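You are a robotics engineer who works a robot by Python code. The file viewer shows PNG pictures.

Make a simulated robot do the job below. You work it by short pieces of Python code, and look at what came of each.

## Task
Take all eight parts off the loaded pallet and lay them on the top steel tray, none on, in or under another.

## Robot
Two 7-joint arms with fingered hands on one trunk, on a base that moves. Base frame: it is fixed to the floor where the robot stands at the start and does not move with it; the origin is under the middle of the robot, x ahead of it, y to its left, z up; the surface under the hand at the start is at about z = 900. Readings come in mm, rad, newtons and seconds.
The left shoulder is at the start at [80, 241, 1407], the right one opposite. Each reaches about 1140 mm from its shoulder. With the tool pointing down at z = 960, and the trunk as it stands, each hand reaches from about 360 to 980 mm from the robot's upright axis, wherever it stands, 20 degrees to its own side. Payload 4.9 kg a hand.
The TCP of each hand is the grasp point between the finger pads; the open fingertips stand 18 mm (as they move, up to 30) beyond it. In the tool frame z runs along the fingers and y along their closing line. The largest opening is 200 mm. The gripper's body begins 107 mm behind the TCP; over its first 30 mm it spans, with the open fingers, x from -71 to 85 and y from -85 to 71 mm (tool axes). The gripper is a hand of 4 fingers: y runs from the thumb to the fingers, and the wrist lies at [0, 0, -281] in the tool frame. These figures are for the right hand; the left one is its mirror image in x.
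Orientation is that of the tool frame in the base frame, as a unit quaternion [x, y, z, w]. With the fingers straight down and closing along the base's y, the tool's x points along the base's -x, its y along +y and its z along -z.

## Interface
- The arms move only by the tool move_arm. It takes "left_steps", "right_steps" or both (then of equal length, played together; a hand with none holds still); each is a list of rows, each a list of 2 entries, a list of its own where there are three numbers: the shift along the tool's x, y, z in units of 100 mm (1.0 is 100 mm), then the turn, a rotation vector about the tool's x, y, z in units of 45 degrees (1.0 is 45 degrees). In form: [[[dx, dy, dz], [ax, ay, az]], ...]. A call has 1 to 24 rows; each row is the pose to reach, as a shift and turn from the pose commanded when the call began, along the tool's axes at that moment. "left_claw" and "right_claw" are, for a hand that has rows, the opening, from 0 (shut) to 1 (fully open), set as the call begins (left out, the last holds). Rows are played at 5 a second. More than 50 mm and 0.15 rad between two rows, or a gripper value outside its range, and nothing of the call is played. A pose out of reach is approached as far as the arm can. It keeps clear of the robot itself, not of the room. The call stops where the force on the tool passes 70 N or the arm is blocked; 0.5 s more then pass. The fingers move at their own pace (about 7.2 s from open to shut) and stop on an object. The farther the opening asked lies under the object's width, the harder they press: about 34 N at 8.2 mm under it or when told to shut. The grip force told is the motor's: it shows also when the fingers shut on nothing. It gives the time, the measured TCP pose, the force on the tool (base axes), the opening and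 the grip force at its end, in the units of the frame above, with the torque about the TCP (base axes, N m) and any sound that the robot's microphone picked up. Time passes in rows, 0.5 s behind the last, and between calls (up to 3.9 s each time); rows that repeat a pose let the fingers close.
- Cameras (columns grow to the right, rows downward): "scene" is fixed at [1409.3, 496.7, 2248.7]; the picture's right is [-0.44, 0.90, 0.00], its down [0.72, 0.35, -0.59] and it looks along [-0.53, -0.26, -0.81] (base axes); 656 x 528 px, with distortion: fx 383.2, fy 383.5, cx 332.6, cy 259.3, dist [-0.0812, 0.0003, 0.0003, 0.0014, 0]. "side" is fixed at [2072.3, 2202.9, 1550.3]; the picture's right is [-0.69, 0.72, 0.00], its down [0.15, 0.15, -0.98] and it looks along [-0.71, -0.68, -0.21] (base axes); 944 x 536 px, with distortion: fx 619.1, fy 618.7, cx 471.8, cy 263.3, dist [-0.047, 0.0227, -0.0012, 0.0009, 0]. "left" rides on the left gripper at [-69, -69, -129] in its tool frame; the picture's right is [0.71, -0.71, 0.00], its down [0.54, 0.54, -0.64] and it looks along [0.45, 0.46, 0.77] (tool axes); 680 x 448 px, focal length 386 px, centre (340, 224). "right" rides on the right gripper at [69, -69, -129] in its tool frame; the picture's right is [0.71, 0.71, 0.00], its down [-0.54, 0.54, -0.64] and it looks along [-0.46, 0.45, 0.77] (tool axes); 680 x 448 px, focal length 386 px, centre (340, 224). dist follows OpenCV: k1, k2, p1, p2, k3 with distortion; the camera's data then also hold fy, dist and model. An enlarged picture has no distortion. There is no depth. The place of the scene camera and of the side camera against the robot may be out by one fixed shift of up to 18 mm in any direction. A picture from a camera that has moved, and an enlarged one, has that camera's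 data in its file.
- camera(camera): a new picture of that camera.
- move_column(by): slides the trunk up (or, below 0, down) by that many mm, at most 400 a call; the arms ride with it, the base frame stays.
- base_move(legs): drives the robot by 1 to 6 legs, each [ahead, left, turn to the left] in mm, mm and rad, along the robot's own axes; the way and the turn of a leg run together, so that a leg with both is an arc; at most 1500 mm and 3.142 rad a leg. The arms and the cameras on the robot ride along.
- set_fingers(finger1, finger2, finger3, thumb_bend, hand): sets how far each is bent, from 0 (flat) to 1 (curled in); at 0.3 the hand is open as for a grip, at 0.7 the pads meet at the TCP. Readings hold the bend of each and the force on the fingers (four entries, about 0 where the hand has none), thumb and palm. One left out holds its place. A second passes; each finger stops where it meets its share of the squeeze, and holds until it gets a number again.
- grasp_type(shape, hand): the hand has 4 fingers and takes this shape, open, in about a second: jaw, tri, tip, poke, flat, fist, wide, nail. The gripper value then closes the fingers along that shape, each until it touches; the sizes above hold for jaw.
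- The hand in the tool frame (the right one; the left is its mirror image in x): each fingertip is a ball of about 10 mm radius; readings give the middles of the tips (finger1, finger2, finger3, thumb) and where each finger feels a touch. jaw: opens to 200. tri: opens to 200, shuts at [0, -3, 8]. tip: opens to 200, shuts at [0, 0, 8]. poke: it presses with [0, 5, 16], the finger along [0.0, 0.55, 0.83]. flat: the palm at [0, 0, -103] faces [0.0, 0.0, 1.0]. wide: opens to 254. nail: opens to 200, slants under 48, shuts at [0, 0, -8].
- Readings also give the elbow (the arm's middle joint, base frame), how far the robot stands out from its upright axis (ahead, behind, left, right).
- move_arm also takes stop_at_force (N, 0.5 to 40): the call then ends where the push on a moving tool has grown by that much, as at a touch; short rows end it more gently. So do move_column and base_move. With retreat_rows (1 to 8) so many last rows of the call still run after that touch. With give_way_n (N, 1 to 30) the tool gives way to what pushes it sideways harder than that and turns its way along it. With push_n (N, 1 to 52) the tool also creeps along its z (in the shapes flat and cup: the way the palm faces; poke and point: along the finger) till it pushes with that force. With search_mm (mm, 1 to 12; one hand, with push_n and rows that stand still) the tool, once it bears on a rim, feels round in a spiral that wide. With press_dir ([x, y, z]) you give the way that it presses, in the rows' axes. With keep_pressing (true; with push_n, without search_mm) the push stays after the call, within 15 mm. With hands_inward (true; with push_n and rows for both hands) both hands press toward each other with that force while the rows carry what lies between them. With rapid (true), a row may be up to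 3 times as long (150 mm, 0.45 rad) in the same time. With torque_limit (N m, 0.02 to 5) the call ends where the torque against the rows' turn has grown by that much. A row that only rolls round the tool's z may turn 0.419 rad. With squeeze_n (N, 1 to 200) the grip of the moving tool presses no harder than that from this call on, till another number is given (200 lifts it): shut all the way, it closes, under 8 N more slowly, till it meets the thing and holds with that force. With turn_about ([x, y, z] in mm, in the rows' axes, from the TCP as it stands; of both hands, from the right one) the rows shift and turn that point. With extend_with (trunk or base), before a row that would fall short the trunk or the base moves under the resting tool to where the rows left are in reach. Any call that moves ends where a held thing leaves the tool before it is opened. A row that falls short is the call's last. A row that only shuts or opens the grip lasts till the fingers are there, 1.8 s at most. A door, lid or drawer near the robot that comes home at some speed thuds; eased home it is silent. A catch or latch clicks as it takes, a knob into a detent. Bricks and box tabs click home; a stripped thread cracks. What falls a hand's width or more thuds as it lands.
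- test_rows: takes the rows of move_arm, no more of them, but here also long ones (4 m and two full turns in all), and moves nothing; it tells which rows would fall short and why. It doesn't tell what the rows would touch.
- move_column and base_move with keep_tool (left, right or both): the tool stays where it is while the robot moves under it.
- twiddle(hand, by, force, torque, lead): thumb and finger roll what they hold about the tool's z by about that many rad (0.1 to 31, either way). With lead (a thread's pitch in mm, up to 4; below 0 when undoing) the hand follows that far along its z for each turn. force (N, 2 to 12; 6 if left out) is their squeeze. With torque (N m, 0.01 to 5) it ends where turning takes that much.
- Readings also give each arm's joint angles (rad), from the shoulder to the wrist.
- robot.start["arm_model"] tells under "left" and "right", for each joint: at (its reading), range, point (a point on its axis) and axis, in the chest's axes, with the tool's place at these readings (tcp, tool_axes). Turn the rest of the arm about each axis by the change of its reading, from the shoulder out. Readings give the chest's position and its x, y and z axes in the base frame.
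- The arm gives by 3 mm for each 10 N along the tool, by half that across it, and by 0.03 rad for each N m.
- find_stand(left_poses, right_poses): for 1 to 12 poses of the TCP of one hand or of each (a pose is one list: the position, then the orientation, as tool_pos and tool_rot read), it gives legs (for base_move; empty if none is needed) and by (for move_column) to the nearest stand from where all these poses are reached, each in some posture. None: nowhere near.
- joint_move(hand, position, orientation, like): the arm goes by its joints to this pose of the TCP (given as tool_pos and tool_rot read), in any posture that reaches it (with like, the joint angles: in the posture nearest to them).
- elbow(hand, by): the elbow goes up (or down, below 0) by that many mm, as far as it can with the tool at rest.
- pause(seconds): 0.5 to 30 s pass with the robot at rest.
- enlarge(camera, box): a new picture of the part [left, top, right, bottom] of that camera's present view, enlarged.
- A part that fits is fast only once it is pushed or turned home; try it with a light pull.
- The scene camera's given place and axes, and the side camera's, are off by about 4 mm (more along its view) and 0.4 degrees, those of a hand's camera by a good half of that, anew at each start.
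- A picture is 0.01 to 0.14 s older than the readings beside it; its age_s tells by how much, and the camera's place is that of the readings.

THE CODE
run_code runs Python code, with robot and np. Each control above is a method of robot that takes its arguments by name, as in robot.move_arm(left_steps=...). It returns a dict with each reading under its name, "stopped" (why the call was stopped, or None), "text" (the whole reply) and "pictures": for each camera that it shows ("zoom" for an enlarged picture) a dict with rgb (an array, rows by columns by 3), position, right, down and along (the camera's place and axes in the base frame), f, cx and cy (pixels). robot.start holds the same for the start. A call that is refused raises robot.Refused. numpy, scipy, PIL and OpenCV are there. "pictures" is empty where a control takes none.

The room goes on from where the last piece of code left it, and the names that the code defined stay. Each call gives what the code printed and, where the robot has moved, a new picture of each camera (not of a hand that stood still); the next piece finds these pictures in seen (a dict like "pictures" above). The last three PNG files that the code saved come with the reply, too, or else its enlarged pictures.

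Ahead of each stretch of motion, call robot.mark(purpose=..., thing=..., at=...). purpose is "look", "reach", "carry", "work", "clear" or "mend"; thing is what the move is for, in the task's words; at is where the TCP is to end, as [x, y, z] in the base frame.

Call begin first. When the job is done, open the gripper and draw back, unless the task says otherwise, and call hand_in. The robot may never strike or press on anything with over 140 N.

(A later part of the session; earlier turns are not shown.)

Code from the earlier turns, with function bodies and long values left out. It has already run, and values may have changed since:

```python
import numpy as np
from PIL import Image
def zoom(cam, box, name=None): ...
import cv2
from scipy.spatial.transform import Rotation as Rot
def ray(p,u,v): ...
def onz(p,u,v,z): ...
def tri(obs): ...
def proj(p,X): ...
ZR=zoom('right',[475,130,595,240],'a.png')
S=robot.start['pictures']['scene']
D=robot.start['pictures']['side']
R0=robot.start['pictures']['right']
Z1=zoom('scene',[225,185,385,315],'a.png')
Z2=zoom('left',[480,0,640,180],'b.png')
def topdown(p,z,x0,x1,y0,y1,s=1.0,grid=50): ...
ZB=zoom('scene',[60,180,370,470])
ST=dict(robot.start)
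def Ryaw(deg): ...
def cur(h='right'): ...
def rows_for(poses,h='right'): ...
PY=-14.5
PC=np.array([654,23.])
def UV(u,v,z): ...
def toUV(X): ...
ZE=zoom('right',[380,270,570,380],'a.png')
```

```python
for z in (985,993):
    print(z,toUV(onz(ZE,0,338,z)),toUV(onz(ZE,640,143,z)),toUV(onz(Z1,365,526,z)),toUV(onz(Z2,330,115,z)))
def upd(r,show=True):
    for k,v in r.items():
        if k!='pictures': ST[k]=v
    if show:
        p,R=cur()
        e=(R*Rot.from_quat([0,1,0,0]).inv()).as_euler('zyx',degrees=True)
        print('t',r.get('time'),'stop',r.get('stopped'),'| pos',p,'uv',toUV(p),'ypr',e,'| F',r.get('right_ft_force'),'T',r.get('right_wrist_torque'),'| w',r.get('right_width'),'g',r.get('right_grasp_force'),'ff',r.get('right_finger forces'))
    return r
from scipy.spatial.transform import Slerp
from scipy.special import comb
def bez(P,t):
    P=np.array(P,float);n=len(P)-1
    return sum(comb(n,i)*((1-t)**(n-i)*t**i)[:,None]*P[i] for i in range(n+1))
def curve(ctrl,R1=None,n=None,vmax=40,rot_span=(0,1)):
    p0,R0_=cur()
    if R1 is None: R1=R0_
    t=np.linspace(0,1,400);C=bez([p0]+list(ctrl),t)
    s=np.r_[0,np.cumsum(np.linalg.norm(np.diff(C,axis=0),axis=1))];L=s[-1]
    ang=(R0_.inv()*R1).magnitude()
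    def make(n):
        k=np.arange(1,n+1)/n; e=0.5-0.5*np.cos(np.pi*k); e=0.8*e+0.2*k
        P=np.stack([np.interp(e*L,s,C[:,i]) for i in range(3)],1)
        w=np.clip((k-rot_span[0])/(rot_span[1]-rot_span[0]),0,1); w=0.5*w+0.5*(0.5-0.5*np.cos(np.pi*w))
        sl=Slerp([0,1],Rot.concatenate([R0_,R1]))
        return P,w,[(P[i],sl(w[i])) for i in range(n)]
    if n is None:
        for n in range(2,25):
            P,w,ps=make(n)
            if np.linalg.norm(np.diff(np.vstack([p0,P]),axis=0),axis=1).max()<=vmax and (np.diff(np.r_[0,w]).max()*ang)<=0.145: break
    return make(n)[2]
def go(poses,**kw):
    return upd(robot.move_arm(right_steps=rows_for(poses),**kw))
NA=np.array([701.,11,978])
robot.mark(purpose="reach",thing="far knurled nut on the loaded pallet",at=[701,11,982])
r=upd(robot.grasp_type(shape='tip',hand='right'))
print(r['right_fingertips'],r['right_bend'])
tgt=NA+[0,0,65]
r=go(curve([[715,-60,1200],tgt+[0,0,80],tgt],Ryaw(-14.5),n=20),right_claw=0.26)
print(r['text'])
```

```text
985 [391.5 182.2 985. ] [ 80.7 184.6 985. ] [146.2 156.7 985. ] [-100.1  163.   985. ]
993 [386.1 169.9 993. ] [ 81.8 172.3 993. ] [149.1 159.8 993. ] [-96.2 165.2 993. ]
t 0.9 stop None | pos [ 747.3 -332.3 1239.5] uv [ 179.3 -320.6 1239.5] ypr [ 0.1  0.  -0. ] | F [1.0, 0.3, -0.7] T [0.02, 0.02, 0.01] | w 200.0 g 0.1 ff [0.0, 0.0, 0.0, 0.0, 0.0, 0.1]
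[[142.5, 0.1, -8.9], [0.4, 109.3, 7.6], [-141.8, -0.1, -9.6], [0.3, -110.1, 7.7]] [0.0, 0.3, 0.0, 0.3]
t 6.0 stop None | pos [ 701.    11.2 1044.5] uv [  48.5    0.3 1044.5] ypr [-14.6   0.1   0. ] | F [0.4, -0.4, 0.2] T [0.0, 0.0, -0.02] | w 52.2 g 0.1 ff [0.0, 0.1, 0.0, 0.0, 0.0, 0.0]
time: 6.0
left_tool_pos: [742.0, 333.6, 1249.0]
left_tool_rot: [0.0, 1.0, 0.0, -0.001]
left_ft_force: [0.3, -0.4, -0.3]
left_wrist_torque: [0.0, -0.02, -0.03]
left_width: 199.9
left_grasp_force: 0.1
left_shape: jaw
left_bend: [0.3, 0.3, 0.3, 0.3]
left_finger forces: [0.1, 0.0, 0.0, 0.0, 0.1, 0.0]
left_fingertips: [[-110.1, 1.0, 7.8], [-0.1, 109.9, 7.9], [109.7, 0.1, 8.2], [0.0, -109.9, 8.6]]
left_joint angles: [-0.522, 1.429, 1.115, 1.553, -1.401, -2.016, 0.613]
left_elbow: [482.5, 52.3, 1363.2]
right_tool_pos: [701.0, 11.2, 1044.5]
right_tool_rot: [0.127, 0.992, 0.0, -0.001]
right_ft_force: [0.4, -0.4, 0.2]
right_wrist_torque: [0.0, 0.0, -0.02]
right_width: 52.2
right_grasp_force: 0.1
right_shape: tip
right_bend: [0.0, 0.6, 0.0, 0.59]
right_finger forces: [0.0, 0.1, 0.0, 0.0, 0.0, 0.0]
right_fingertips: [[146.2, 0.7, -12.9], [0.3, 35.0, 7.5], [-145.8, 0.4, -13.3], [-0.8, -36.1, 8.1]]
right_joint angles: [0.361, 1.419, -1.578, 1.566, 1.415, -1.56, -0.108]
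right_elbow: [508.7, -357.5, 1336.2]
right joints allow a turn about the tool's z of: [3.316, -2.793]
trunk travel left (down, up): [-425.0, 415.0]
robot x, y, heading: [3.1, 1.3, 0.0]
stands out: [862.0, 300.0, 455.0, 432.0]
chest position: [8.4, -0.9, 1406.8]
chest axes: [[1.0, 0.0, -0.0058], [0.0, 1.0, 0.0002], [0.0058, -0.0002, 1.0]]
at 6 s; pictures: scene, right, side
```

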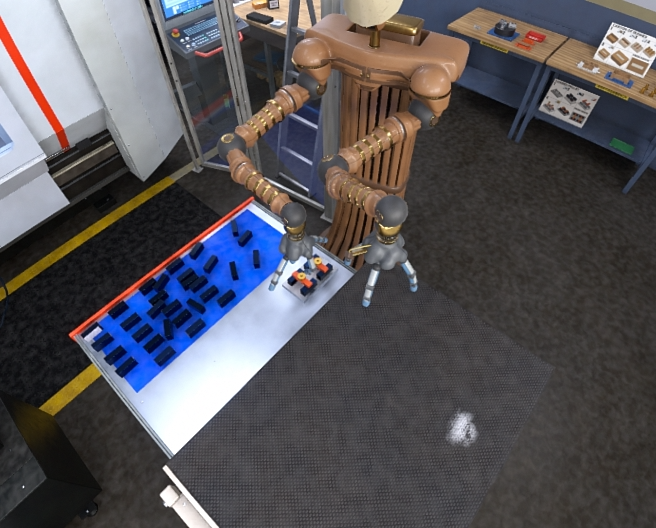

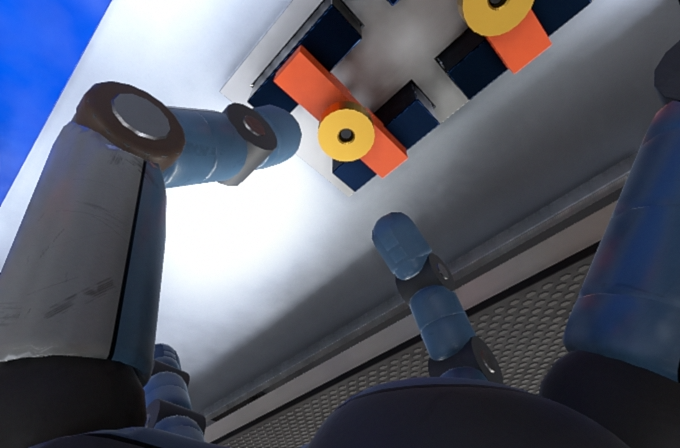

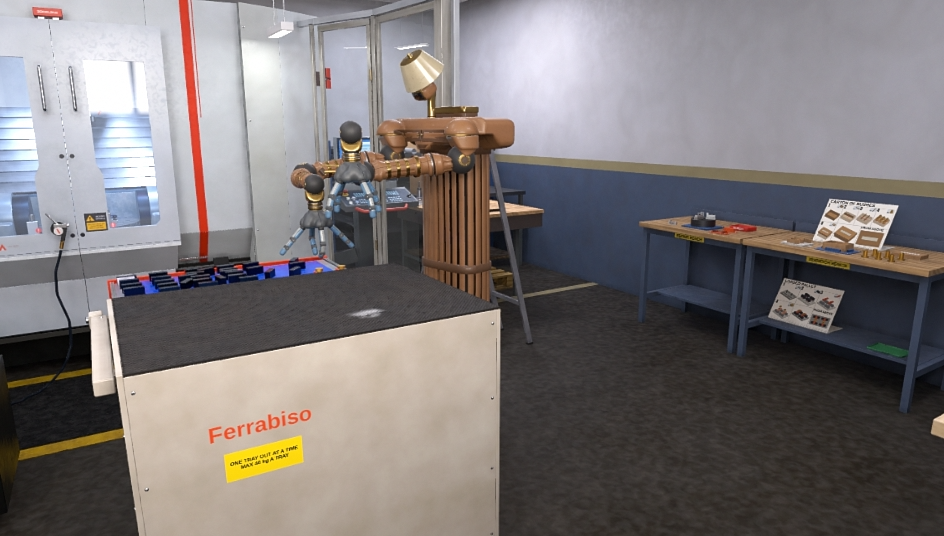

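```python
H1=seen['right'];ST1=dict(ST)
def tips():
    p,R=cur();return p+R.apply(np.array(ST['right_fingertips']))
def draw(p,pts,name,rad=None,col=(0,255,0)):
    im=np.ascontiguousarray(p['rgb']).copy()
    for i,X in enumerate(pts):
        uv=proj(p,X)[0]
        if not np.all(np.abs(uv)<5000): continue
        cv2.circle(im,(int(round(uv[0]*16)),int(round(uv[1]*16))),2*16,col,-1,cv2.LINE_AA,4)
        if rad and rad[i]:
            d=np.array(X)-p['position'];d/=np.linalg.norm(d);a=np.cross(d,[0,0,1.]);a/=np.linalg.norm(a);b=np.cross(d,a)
            th=np.linspace(0,2*np.pi,60);c=proj(p,np.array(X)+rad[i]*(np.outer(np.cos(th),a)+np.outer(np.sin(th),b)))
            cv2.polylines(im,[np.round(c*16).astype(np.int32)],True,col,1,cv2.LINE_AA,4)
    Image.fromarray(im).save(name)
T=tips()
HZ=zoom('right',[220,20,460,260]);draw(HZ,list(T)+[NA],'a.png',[10]*4+[0])
SZ=zoom('scene',[262,230,342,305]);draw(SZ,list(T)+[NA],'b.png',[10]*4+[0])
DZ=zoom('side',[275,230,360,280]);draw(DZ,list(T)+[NA],'c.png',[10]*4+[0])
print(T)
```

```text
[[ 559.7   48.7 1057.7]
 [ 709.5   45.1 1037. ]
 [ 842.2  -25.1 1057.5]
 [ 692.7  -23.9 1036.4]]
at 6 s; pictures: a.png, b.png, c.png
```

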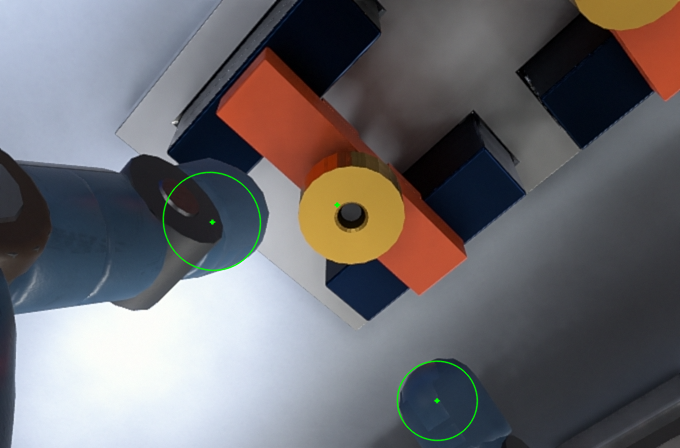

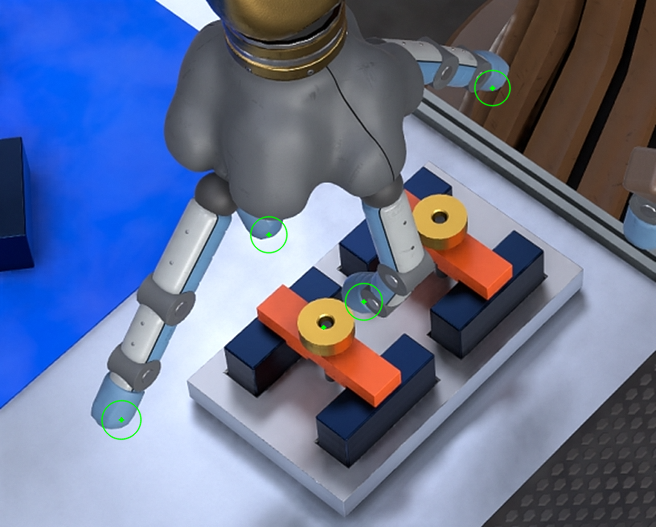

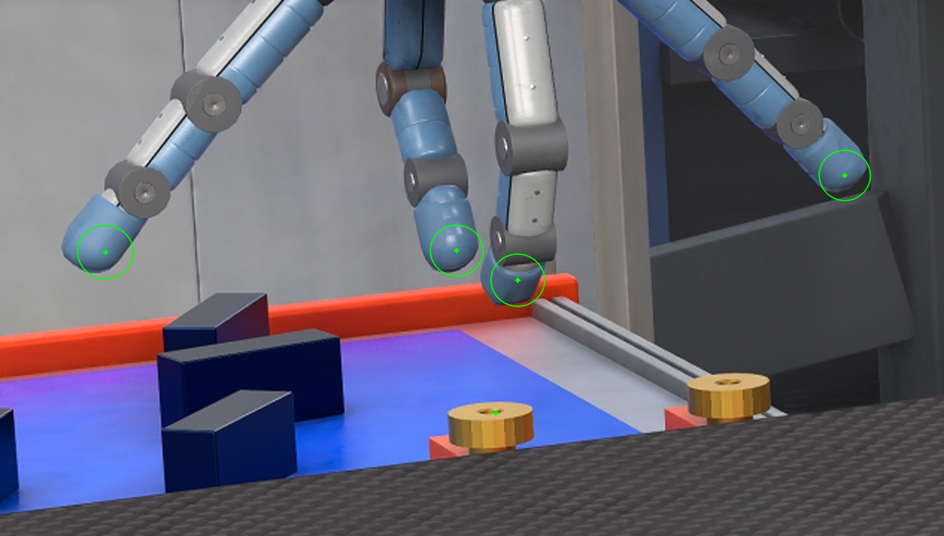

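```python
print('A', tri([(SZ,331,335),(DZ,498,418)]), tri([(SZ,331,335),(HZ,351,216)]), tri([(DZ,498,418),(HZ,351,216)]), tri([(ZR,418,336),(HZ,351,216)]))
print('B', tri([(SZ,446,229),(DZ,737,388)]))
# hand cam only
print('plate c2 top', tri([(ZR,231,412),(HZ,360,330)]), tri([(SZ,343+5,500+13),(HZ,360,330)]))
print('plate c1 top', tri([(ZR,134,175),(HZ,116,132)]), tri([(SZ,187+5,381+13),(HZ,116,132)]))
print('clamp', tri([(ZR,329,217),(HZ,217,114)]), tri([(ZR,402,187),(HZ,267,48)]), tri([(ZR,391,406),(HZ,419,296)]), tri([(ZR,456,382),(HZ,466,256)]))
print('blk', tri([(ZR,286,373),(HZ,326,284)]), tri([(ZR,301,414),(HZ,367,321)]), tri([(ZR,520,333),(HZ,525,194)]), tri([(ZR,511,286),(HZ,474,138)]))
zoom('right',[420,0,600,120],'a.png');HZB=zoom('right',[420,0,600,120])
HZA=zoom('right',[305,95,390,170],'b.png')
```

```text
A (array([703.7,  17.3, 977.4]), [0.2253016499714285, 0.22530164997159954]) (array([702.9,  17. , 976.3]), [0.036075509163200015, 0.03607550916329015]) (array([703. ,  16.6, 977. ]), [0.4923349054782814, 0.4923349054781033]) (array([703.3,  17.4, 973.6]), [0.6364188496318334, 0.6364188496316823])
B (array([609.9,  42.1, 978.1]), [0.5250100228576311, 0.5250100228577985])
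plate c2 top (array([774.3,  65.3, 914.2]), [0.6548965872561359, 0.6548965872561557]) (array([772.6,  63.1, 919.1]), [0.9443140016141135, 0.9443140016141862])
plate c1 top (array([742.6, -56.8, 916.5]), [0.17816939192760156, 0.17816939192771697]) (array([742.4, -57.4, 918. ]), [0.7710086648958873, 0.7710086648959701])
clamp (array([702.5, -29.6, 956. ]), [0.5940647321126308, 0.5940647321126763]) (array([679.8, -24.5, 955.6]), [0.8723221131273357, 0.8723221131271828]) (array([725.1,  58.9, 956.5]), [0.8543921444785517, 0.8543921444784441]) (array([704.1,  64. , 956.3]), [0.4047334114450592, 0.4047334114448493])
blk (array([745.1,  31.9, 943.7]), [0.32987070849092914, 0.3298707084908248]) (array([751. ,  53.5, 944. ]), [0.8250341717820049, 0.8250341717816456]) (array([679.6,  73.1, 943.2]), [0.45961735012905075, 0.4596173501290987]) (array([672.4,  44.7, 948.5]), [0.5461637176945656, 0.5461637176944986])
at 6 s; pictures: a.png, b.png
```

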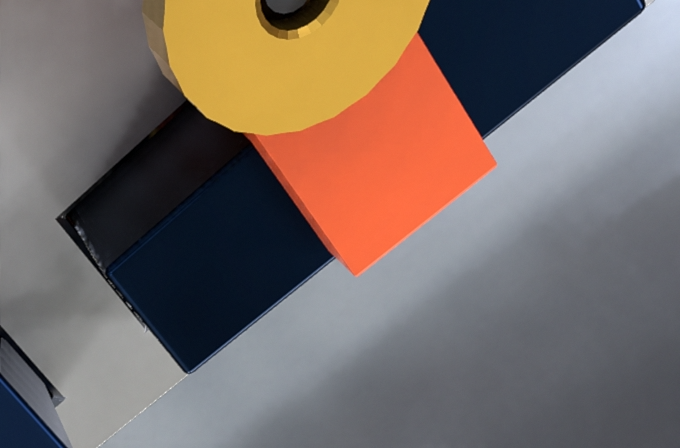

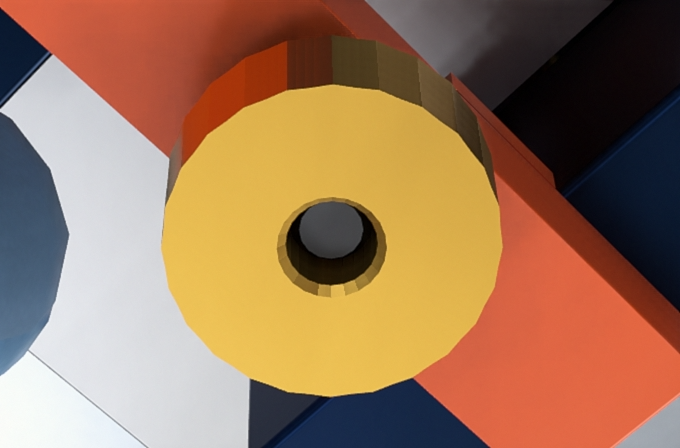

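```python
PY=-14.6;PC=np.array([656.2,29.4])
ZE2=zoom('right',[440,170,630,350],'a.png')
print(np.linalg.norm(onz(HZA,162,243,975.5)-onz(HZA,502,243,975.5)), onz(HZA,332,247,975.5))
ZD3=zoom('side',[310,262,330,276],'b.png')
print(ZD3['f'], np.linalg.norm(np.array([703,17,975])-ZD3['position']))
```

```text
31.926510680917453 [703.4  17.6 975.5]
9410.3 2642.7469402120214
at 6 s; pictures: a.png, b.png
```

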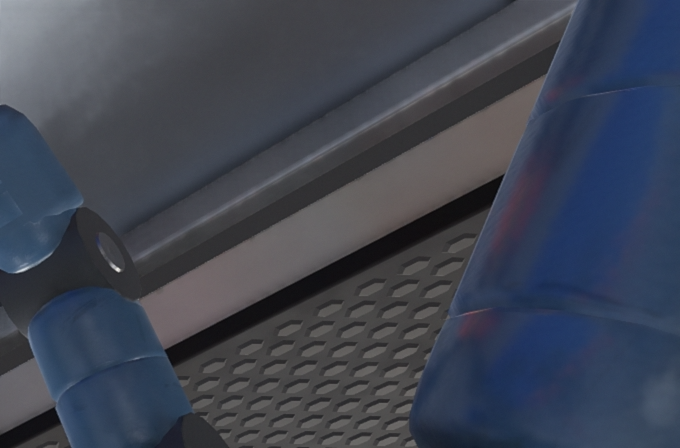

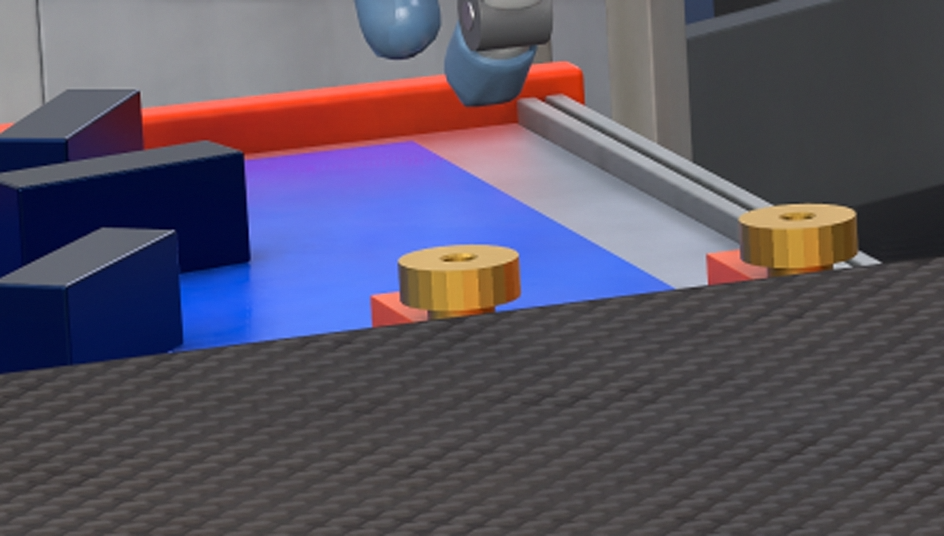

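```python
for z in (985,990,995):
    print(z,toUV(onz(ZE2,175,367,z)),toUV(onz(ZE2,492,206,z)),toUV(onz(ZE,640,143,z)),toUV(onz(Z1,368,533,z)),toUV(onz(Z2,330,115,z)))
for z in (955,960,965): print(z,toUV(onz(ZE2,140,298,z)),toUV(onz(ZE2,545,75,z)))
NA=np.array([703.2,17.3,975.5]);NB=np.array([609.3,41.8,975.5])
g=NA+[0,0,3.0]
robot.mark(purpose="reach",thing="far knurled nut on the loaded pallet",at=list(g))
r=go(curve([g+[0,0,30],g],Ryaw(-14.6),n=7),right_claw=0.22)
print(tips())
T=tips()
HZ2=zoom('right',[250,140,430,290]);draw(HZ2,list(T)+[NA],'a.png',[10]*4+[0])
DZ2=zoom('side',[300,255,345,280],'b.png')
```

```text
985 [ 87.5 179.2 985. ] [-13.6 179.2 985. ] [ 79.9 178.  985. ] [148.9 157.2 985. ] [-100.9  156.1  985. ]
990 [ 84.6 172.5 990. ] [-13.7 172.5 990. ] [ 80.5 170.3 990. ] [150.8 159.1 990. ] [-98.5 157.5 990. ]
995 [ 81.8 165.8 995. ] [-13.9 165.8 995. ] [ 81.2 162.7 995. ] [152.6 161.  995. ] [-96.  158.9 995. ]
955 [ 91.4 177.4 955. ] [-44.  178.3 955. ]
960 [ 88.9 171.7 960. ] [-43.5 172.5 960. ]
965 [ 86.3 165.9 965. ] [-43.  166.8 965. ]
t 7.8 stop None | pos [703.1  18.4 978.4] uv [ 48.2   1.2 978.4] ypr [-14.6   0.1  -0.1] | F [0.0, 0.5, 2.8] T [-0.07, 0.0, 0.01] | w 44.3 g 0.0 ff [0.1, 0.8, 0.1, 0.0, 2.0, 0.0]
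[[561.8  55.9 991.6]
 [710.5  48.4 969.8]
 [844.3 -17.9 991.4]
 [695.3 -11.9 970.1]]
at 8 s; pictures: scene, right, side, a.png, b.png
```

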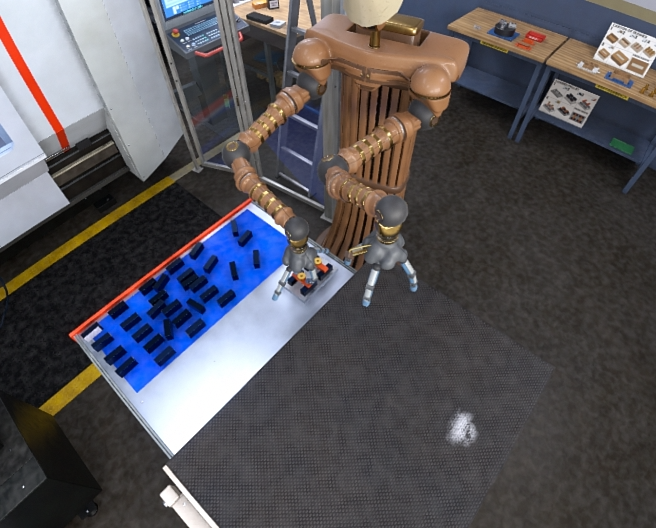

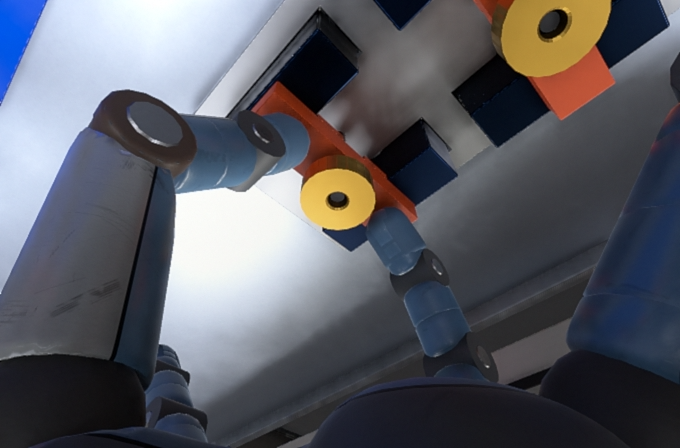

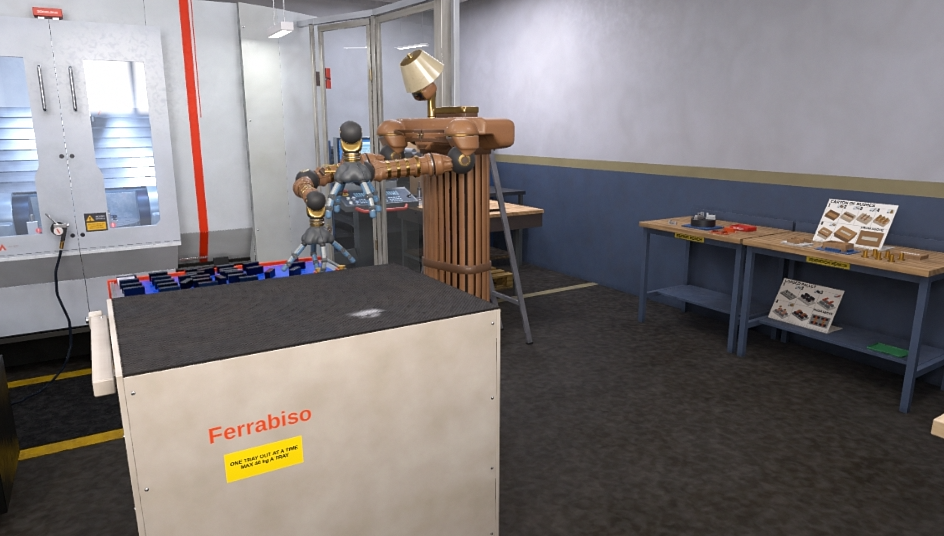

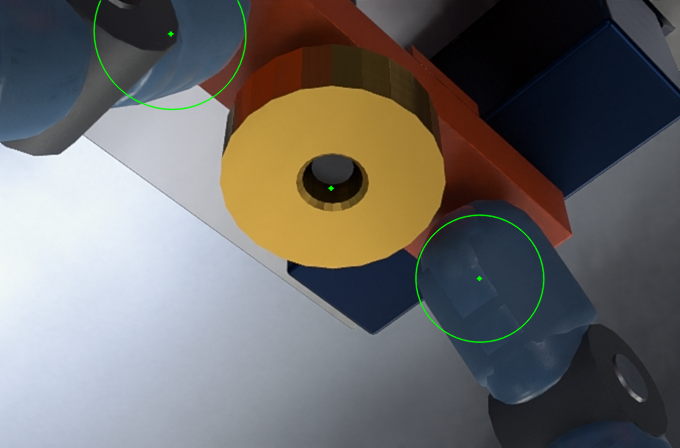

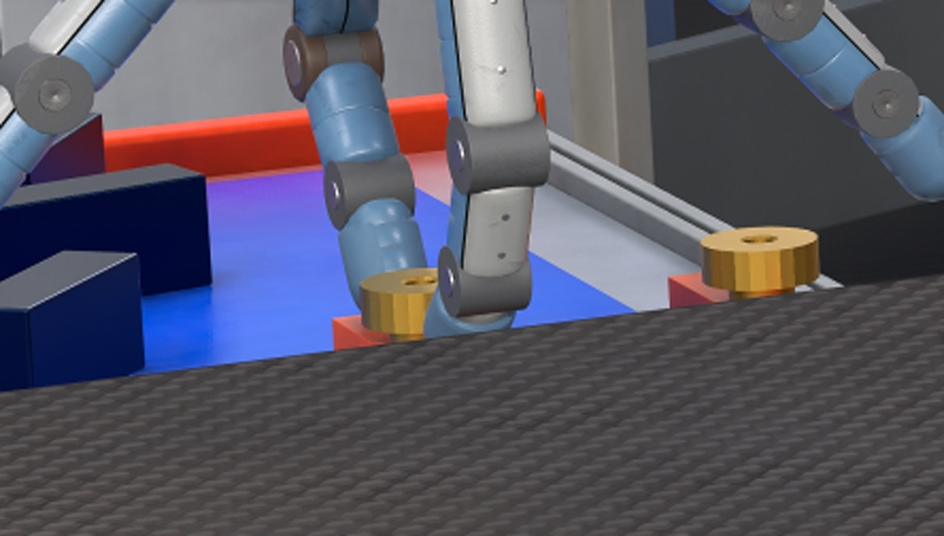

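```python
H2=seen['right']
print(tri([(HZ2,332,181),(HZA,332,247)]), tri([(HZ2,332,181),(HZA,332,247),(SZ,331,335),(DZ,498,418)]))
for z in (972,974,975.5,977):
    print(z,onz(HZ2,332,181,z),np.linalg.norm(onz(HZ2,221,178,z)-onz(HZ2,444,178,z)),onz(H2,553,23,z))
HZB2=zoom('right',[440,0,670,160],'a.png')
print('clamp corner',tri([(HZ,466,256),(HZ2,572,237)]), tri([(HZ,367,321),(HZ2,372,333)]))
print(ST['right_fingertips'])
print(ST['text'])
```

```text
(array([706.3,  19.3, 968.9]), [0.045493914121371416, 0.045493914121415034]) (array([702.7,  16.8, 976.5]), [1.1139158122580342, 0.48178164351130015, 0.2939998528493653, 0.9944824920442675])
972 [704.3  18.2 972. ] 32.18335693420266 [609.6  42.4 972. ]
974 [703.   17.4 974. ] 31.705504566953966 [609.8  41.3 974. ]
975.5 [702.1  16.9 975.5] 31.347115291517405 [609.8  40.5 975.5]
977 [701.1  16.3 977. ] 30.98872601608084 [609.9  39.7 977. ]
clamp corner (array([704.5,  64.5, 956. ]), [0.17994115351676418, 0.17994115351657433]) (array([756.1,  57.1, 936.6]), [0.10731634155807161, 0.10731634155794866])
[[146.2, 0.7, -12.9], [0.4, 30.9, 8.5], [-145.8, 0.4, -13.3], [-0.1, -31.3, 8.4]]
time: 7.8
left_tool_pos: [741.7, 333.6, 1249.2]
left_tool_rot: [0.0, 1.0, 0.0, -0.001]
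left_ft_force: [-0.3, -0.4, -0.1]
left_wrist_torque: [0.01, 0.01, -0.03]
left_width: 199.9
left_grasp_force: 0.1
left_shape: jaw
left_bend: [0.3, 0.3, 0.3, 0.3]
left_finger forces: [0.0, 0.1, 0.0, 0.0, 0.1, 0.0]
left_fingertips: [[-110.1, 1.0, 7.8], [-0.1, 109.9, 7.9], [109.7, 0.1, 8.2], [0.0, -109.9, 8.6]]
left_joint angles: [-0.522, 1.429, 1.114, 1.553, -1.403, -2.018, 0.613]
left_elbow: [482.5, 52.3, 1363.2]
right_tool_pos: [703.1, 18.4, 978.4]
right_tool_rot: [0.127, 0.992, -0.001, -0.001]
right_ft_force: [0.0, 0.5, 2.8]
right_wrist_torque: [-0.07, 0.0, 0.01]
right_width: 44.3
right_grasp_force: 0.0
right_shape: tip
right_bend: [0.0, 0.62, 0.0, 0.61]
right_finger forces: [0.1, 0.8, 0.1, 0.0, 2.0, 0.0]
right_fingertips: [[146.2, 0.7, -12.9], [0.4, 30.9, 8.5], [-145.8, 0.4, -13.3], [-0.1, -31.3, 8.4]]
right_touch: [-, [-0.9, 28.8, 19.4], -, [-1.3, -32.9, 19.2]]
right_joint angles: [0.339, 1.356, -1.649, 1.51, 1.358, -1.482, -0.126]
right_elbow: [503.9, -347.2, 1308.0]
right joints allow a turn about the tool's z of: [3.491, -2.793]
trunk travel left (down, up): [-425.0, 415.0]
robot x, y, heading: [3.1, 1.3, 0.0]
stands out: [862.0, 300.0, 455.0, 419.0]
chest position: [8.0, -0.9, 1406.4]
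chest axes: [[1.0, 0.0, -0.0056], [0.0, 1.0, 0.0002], [0.0056, -0.0002, 1.0]]
at 8 s; pictures: a.png
```

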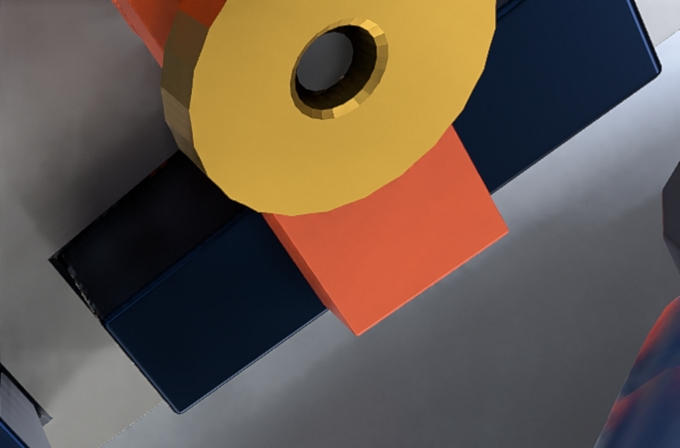

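```python
def brief(r):
    print('\n'.join(l for l in r['text'].split('\n') if not l.startswith(('left_','chest','stands','trunk','robot x','right_shape','right_elbow'))))
g=np.array([702.9,17.4,980.6])
robot.mark(purpose="work",thing="far knurled nut: unscrew it from its stud",at=list(g))
r=go([(g,Ryaw(-14.6))],right_claw=0.185)
r=upd(robot.twiddle(hand='right',by=-6.28,lead=-1.25,force=8))
brief(r)
HZ3=zoom('right',[250,140,430,290],'a.png')
DZ3=zoom('side',[300,255,345,280],'b.png')
SZ3=zoom('scene',[262,230,342,305],'c.png')
```

```text
t 8.5 stop None | pos [701.2  19.3 977.9] uv [ 46.1   1.6 977.9] ypr [-14.6   0.2  -0.1] | F [-2.6, 0.7, -1.2] T [-0.01, 0.03, 0.0] | w 41.6 g 21.2 ff [0.1, 18.5, 0.0, 0.1, 18.0, 0.0]
t 46.9 stop None | pos [703.2  17.  982.1] uv [ 48.6  -0.2 982.1] ypr [-74.9  -0.4   0.4] | F [-0.3, -0.2, 0.3] T [-0.01, 0.05, -0.02] | w 47.4 g 0.0 ff [0.0, 0.1, 0.0, 0.0, 0.0, 0.0]
time: 46.9
right_tool_pos: [703.2, 17.0, 982.1]
right_tool_rot: [0.608, 0.794, 0.005, 0.001]
right_ft_force: [-0.3, -0.2, 0.3]
right_mean force: [-0.21, 0.35, -0.37]
right_wrist_torque: [-0.01, 0.05, -0.02]
right_width: 47.4
right_grasp_force: 0.0
right_bend: [0.0, 0.6, 0.0, 0.6]
right_finger forces: [0.0, 0.1, 0.0, 0.0, 0.0, 0.0]
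right_fingertips: [[146.0, 0.0, -13.0], [0.5, 33.9, 8.0], [-145.0, -0.3, -13.2], [-0.5, -33.7, 8.6]]
right_joint angles: [0.241, 0.913, -1.068, 1.522, 0.827, -1.918, 0.7]
fingers rolled: -6.266
strokes: 4
at 47 s; pictures: scene, right, side, a.png, b.png, c.png
```

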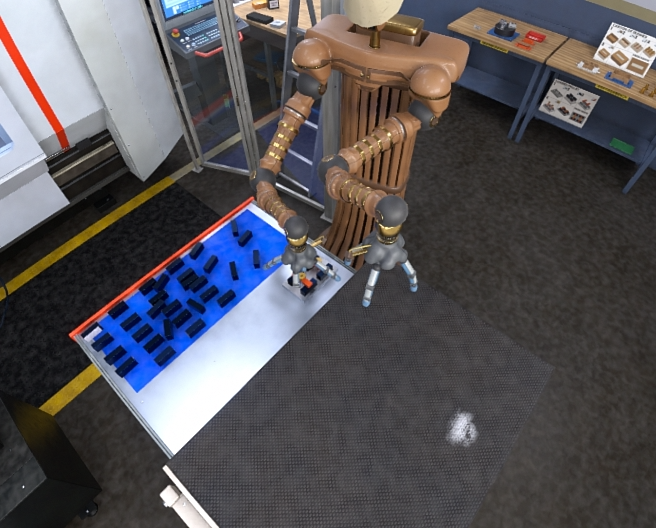

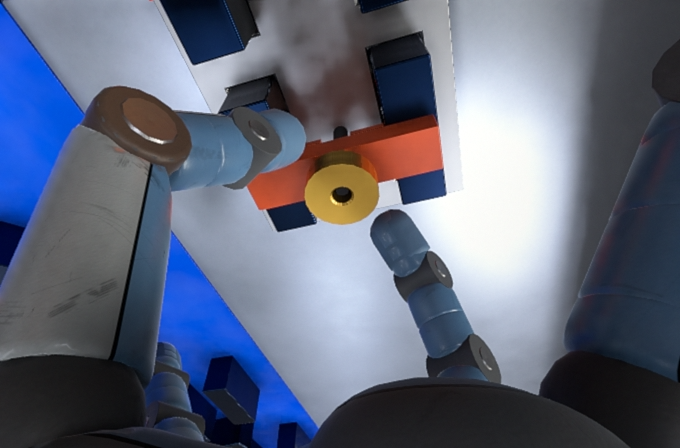

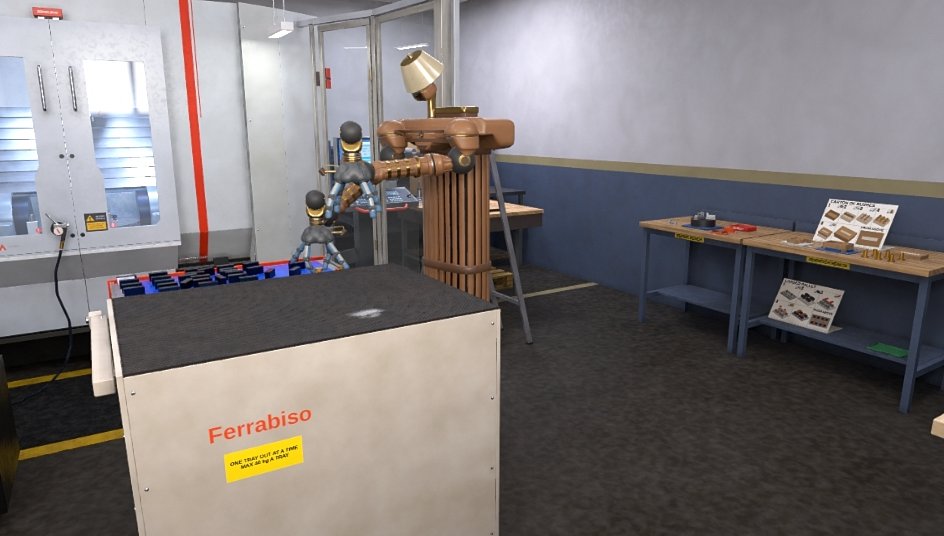

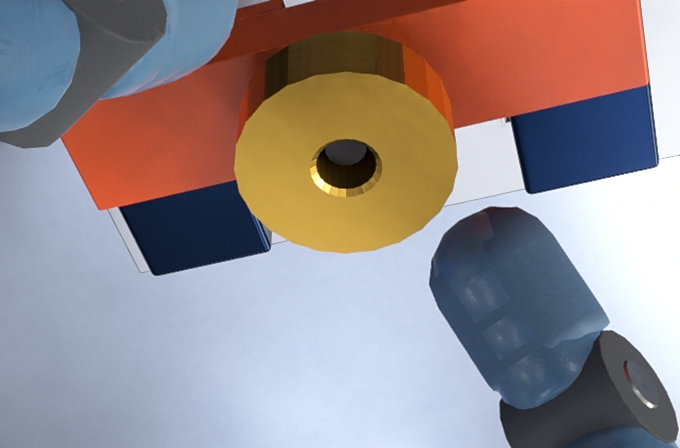

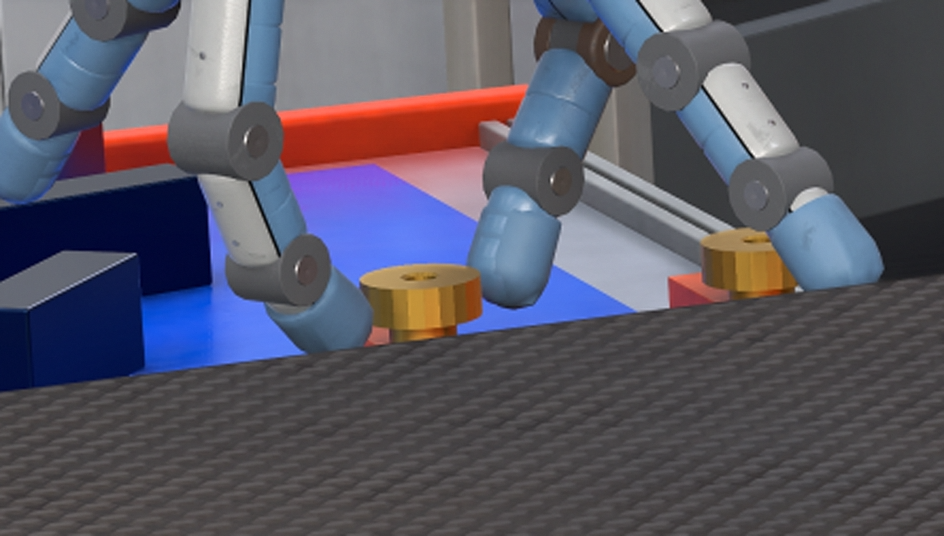

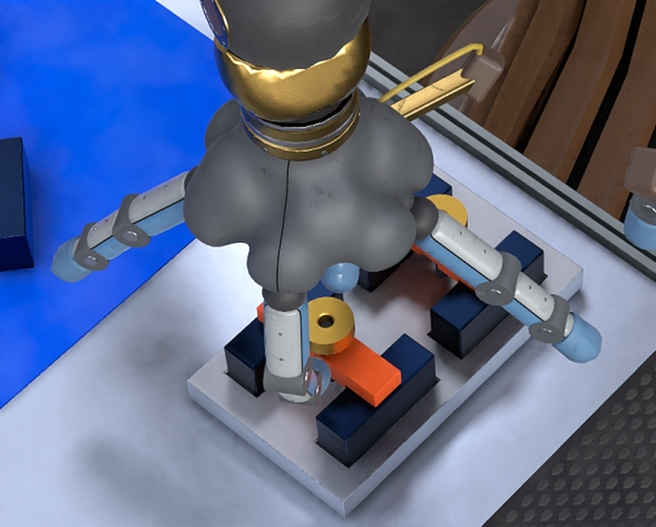

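```python
import time
t0=time.time()
p,R=cur()
r=go([(p,R)],right_claw=0.0,squeeze_n=8)
brief(r)
print(time.time()-t0)
HZ4=zoom('right',[250,120,430,270],'a.png')
DZ4=zoom('side',[300,255,345,280],'b.png')
```

```text
t 48.6 stop None | pos [701.8  16.7 980.9] uv [ 47.3  -0.8 980.9] ypr [-75.   -0.4   0.4] | F [2.5, 0.2, -0.1] T [0.01, -0.03, 0.03] | w 27.3 g 8.4 ff [0.0, 8.4, 0.0, 0.1, 6.1, 0.0]
time: 48.6
right_tool_pos: [701.8, 16.7, 980.9]
right_tool_rot: [0.609, 0.793, 0.005, 0.001]
right_ft_force: [2.5, 0.2, -0.1]
right_mean force: [0.56, 0.29, 0.18]
right_wrist_torque: [0.01, -0.03, 0.03]
right_width: 27.3
right_grasp_force: 8.4
right_bend: [0.16, 0.65, 0.16, 0.64]
right_finger forces: [0.0, 8.4, 0.0, 0.1, 6.1, 0.0]
right_fingertips: [[131.3, -0.5, -2.6], [-0.8, 23.0, 8.1], [-130.2, 0.3, -2.1], [-0.9, -21.9, 6.6]]
right_touch: [-, [0.2, 16.1, 7.8], -, [0.1, -15.8, 7.5]]
right_joint angles: [0.243, 0.911, -1.068, 1.525, 0.826, -1.918, 0.702]
right joints allow a turn about the tool's z of: [2.443, -3.84]
4.643062591552734
at 49 s; pictures: scene, right, side, a.png, b.png
```

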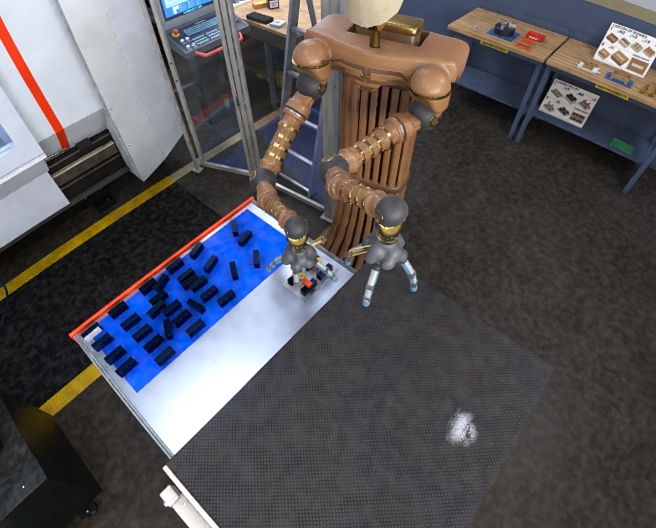

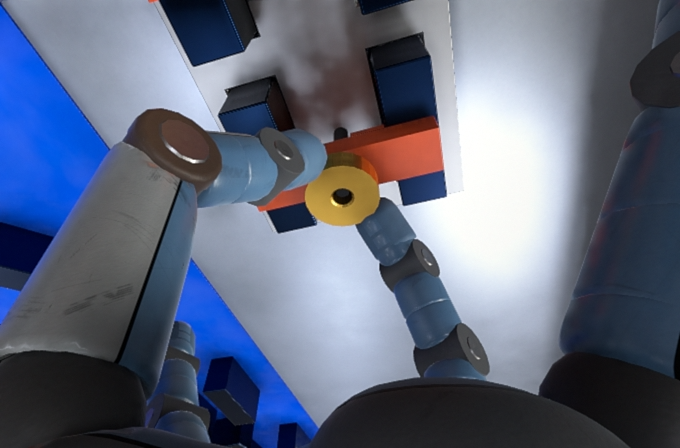

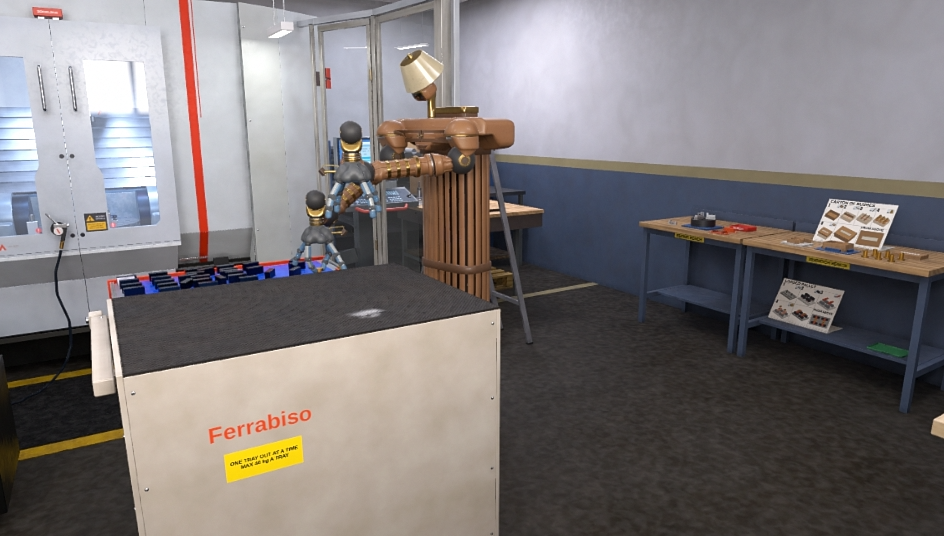

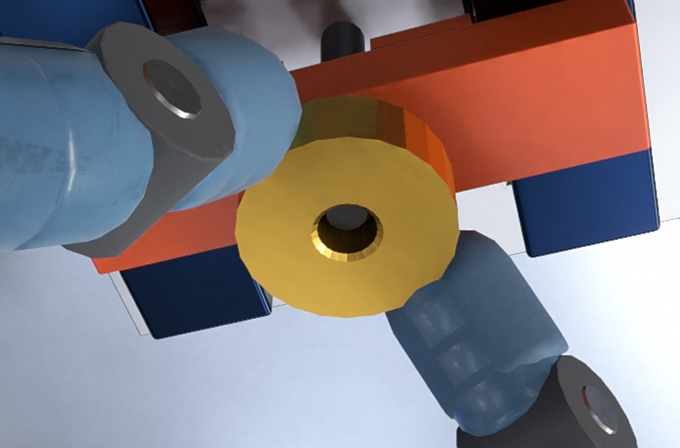

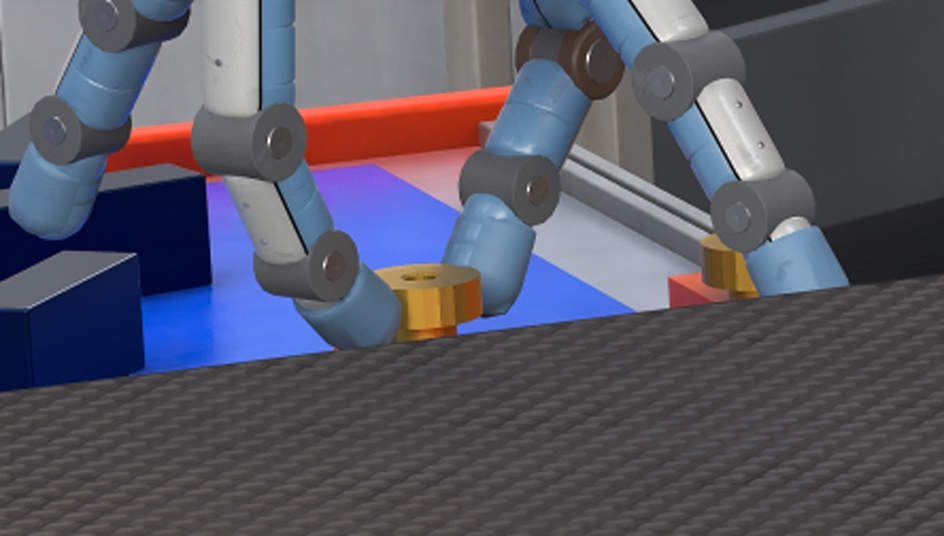

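```python
print(ST['right_shape'])
r=robot.camera(camera='side')
print(r['text'])
print(r.keys())
zoom('side',[275,195,365,285],'a.png')
```

```text
tip
taken
dict_keys(['stopped', 'text', 'taken', 'pictures'])
at 49 s; pictures: a.png
```

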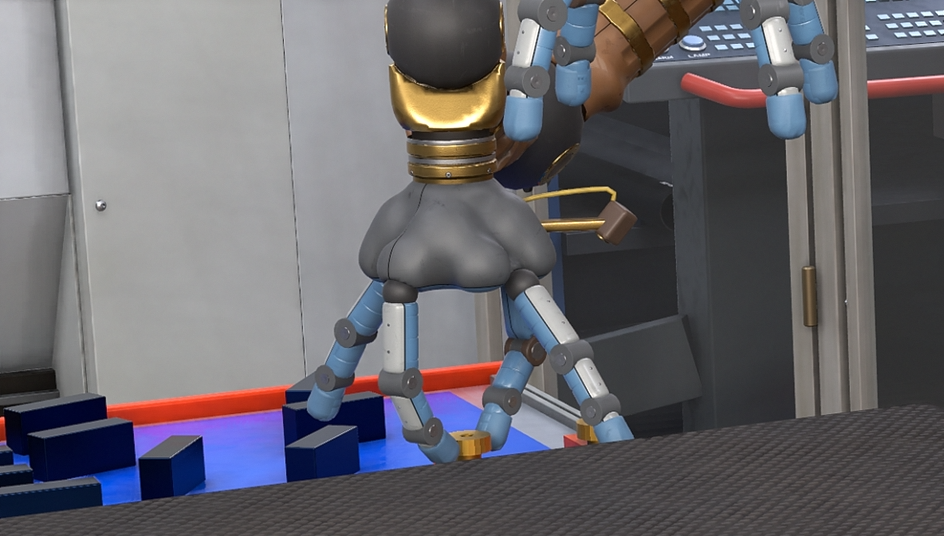

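```python
T=tips();print(T, [toUV(t) for t in T])
Z=zoom('side',[275,230,360,280]);draw(Z,list(T),'a.png',[10]*4)
Z=zoom('scene',[262,230,342,305]);draw(Z,list(T),'b.png',[10]*4)
p,R=cur()
print(ST['right_touch'])
print([p+R.apply(t) for t in ST['right_touch'] if isinstance(t,(list,tuple,np.ndarray))])
for z in (974,976,978): print(onz(HZ4,347,232,z), onz(HZ3,346,168,z), onz(HZ2,332,181,z-1.2))
```

```text
[[ 667.4  143.4  984.1]
 [ 724.3   21.9  973. ]
 [ 735.7 -109.   982.4]
 [ 680.9   10.2  974.1]] [array([-17.9, 113.2, 984.1]), array([ 67.8,   9.9, 973. ]), array([ 111.8, -113.9,  982.4]), array([ 28.8, -12.3, 974.1])]
[None, [0.2, 16.1, 7.8], None, [0.1, -15.8, 7.5]]
[array([717.4,  21.1, 973.2]), array([686.6,  12.8, 973.3])]
[706.   17.9 974. ] [702.7  17.3 974. ] [703.8  17.9 972.8]
[704.7  18.6 976. ] [701.4  18.  976. ] [702.5  17.1 974.8]
[703.4  19.3 978. ] [700.1  18.7 978. ] [701.3  16.4 976.8]
at 49 s; pictures: a.png, b.png
```

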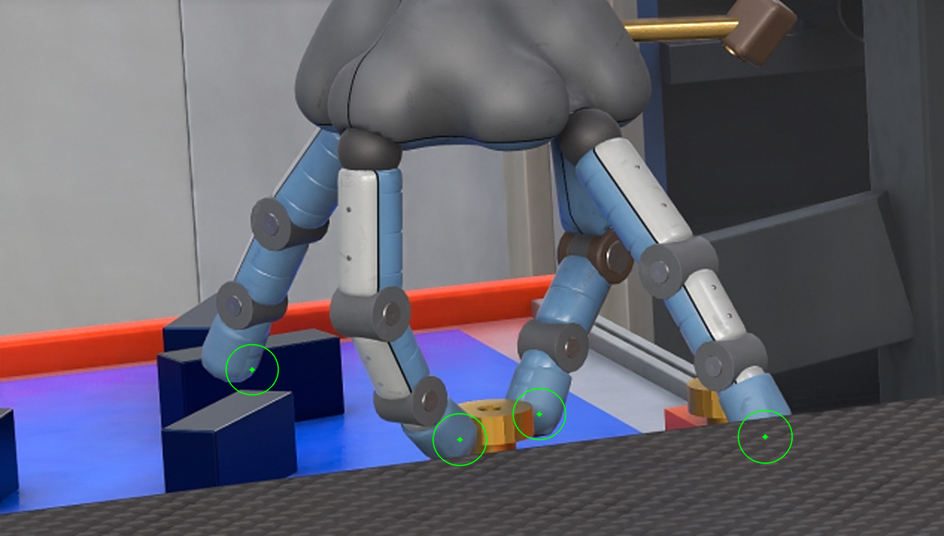

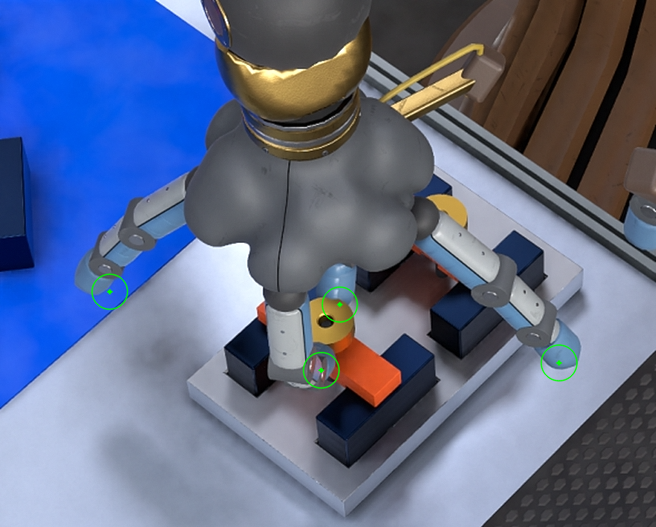

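```python
CR=np.array([[0.7071,0.7071,0],[-0.5417,0.5417,-0.6428],[-0.4545,0.4545,0.7660]]).T
def tcp_from_cam(p):
    M=np.array([p['right'],p['down'],p['along']]).T
    R=Rot.from_matrix(M@CR.T)
    return np.array(p['position'])-R.apply([69,-69,-129]),(R*Rot.from_quat([0,1,0,0]).inv()).as_euler('zyx',degrees=True)
np.set_printoptions(precision=2)
for n,p in [('R0',R0),('ZR',ZR),('H1',H1),('HZ',HZ),('H2',H2),('HZ2',HZ2),('HZB2',HZB2),('HZ3',HZ3),('HZ4',HZ4),('seen',seen['right']),('now',zoom('right',[250,120,430,270]))]:
    print(n,tcp_from_cam(p))
np.set_printoptions(precision=1)
```

```text
R0 (array([ 748.7 , -331.99, 1239.1 ]), array([-0.01,  0.05,  0.05]))
ZR (array([ 748.7 , -331.99, 1239.1 ]), array([-0.01,  0.05,  0.05]))
H1 (array([ 701.78,   12.38, 1044.32]), array([-14.7 ,   0.17,   0.07]))
HZ (array([ 701.78,   12.38, 1044.32]), array([-14.7 ,   0.17,   0.07]))
H2 (array([702.09,  18.19, 977.33]), array([-14.8 ,   0.2 ,  -0.09]))
HZ2 (array([702.09,  18.19, 977.33]), array([-14.8 ,   0.2 ,  -0.09]))
HZB2 (array([702.09,  18.19, 977.33]), array([-14.8 ,   0.2 ,  -0.09]))
HZ3 (array([701.82,  16.69, 980.48]), array([-74.99,  -0.36,   0.3 ]))
HZ4 (array([703.35,  18.09, 982.02]), array([-74.95,  -0.45,   0.41]))
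seen (array([703.35,  18.09, 982.02]), array([-74.95,  -0.45,   0.41]))
now (array([703.35,  18.09, 982.02]), array([-74.95,  -0.45,   0.41]))
at 49 s; pictures: 053_zoom.png
```

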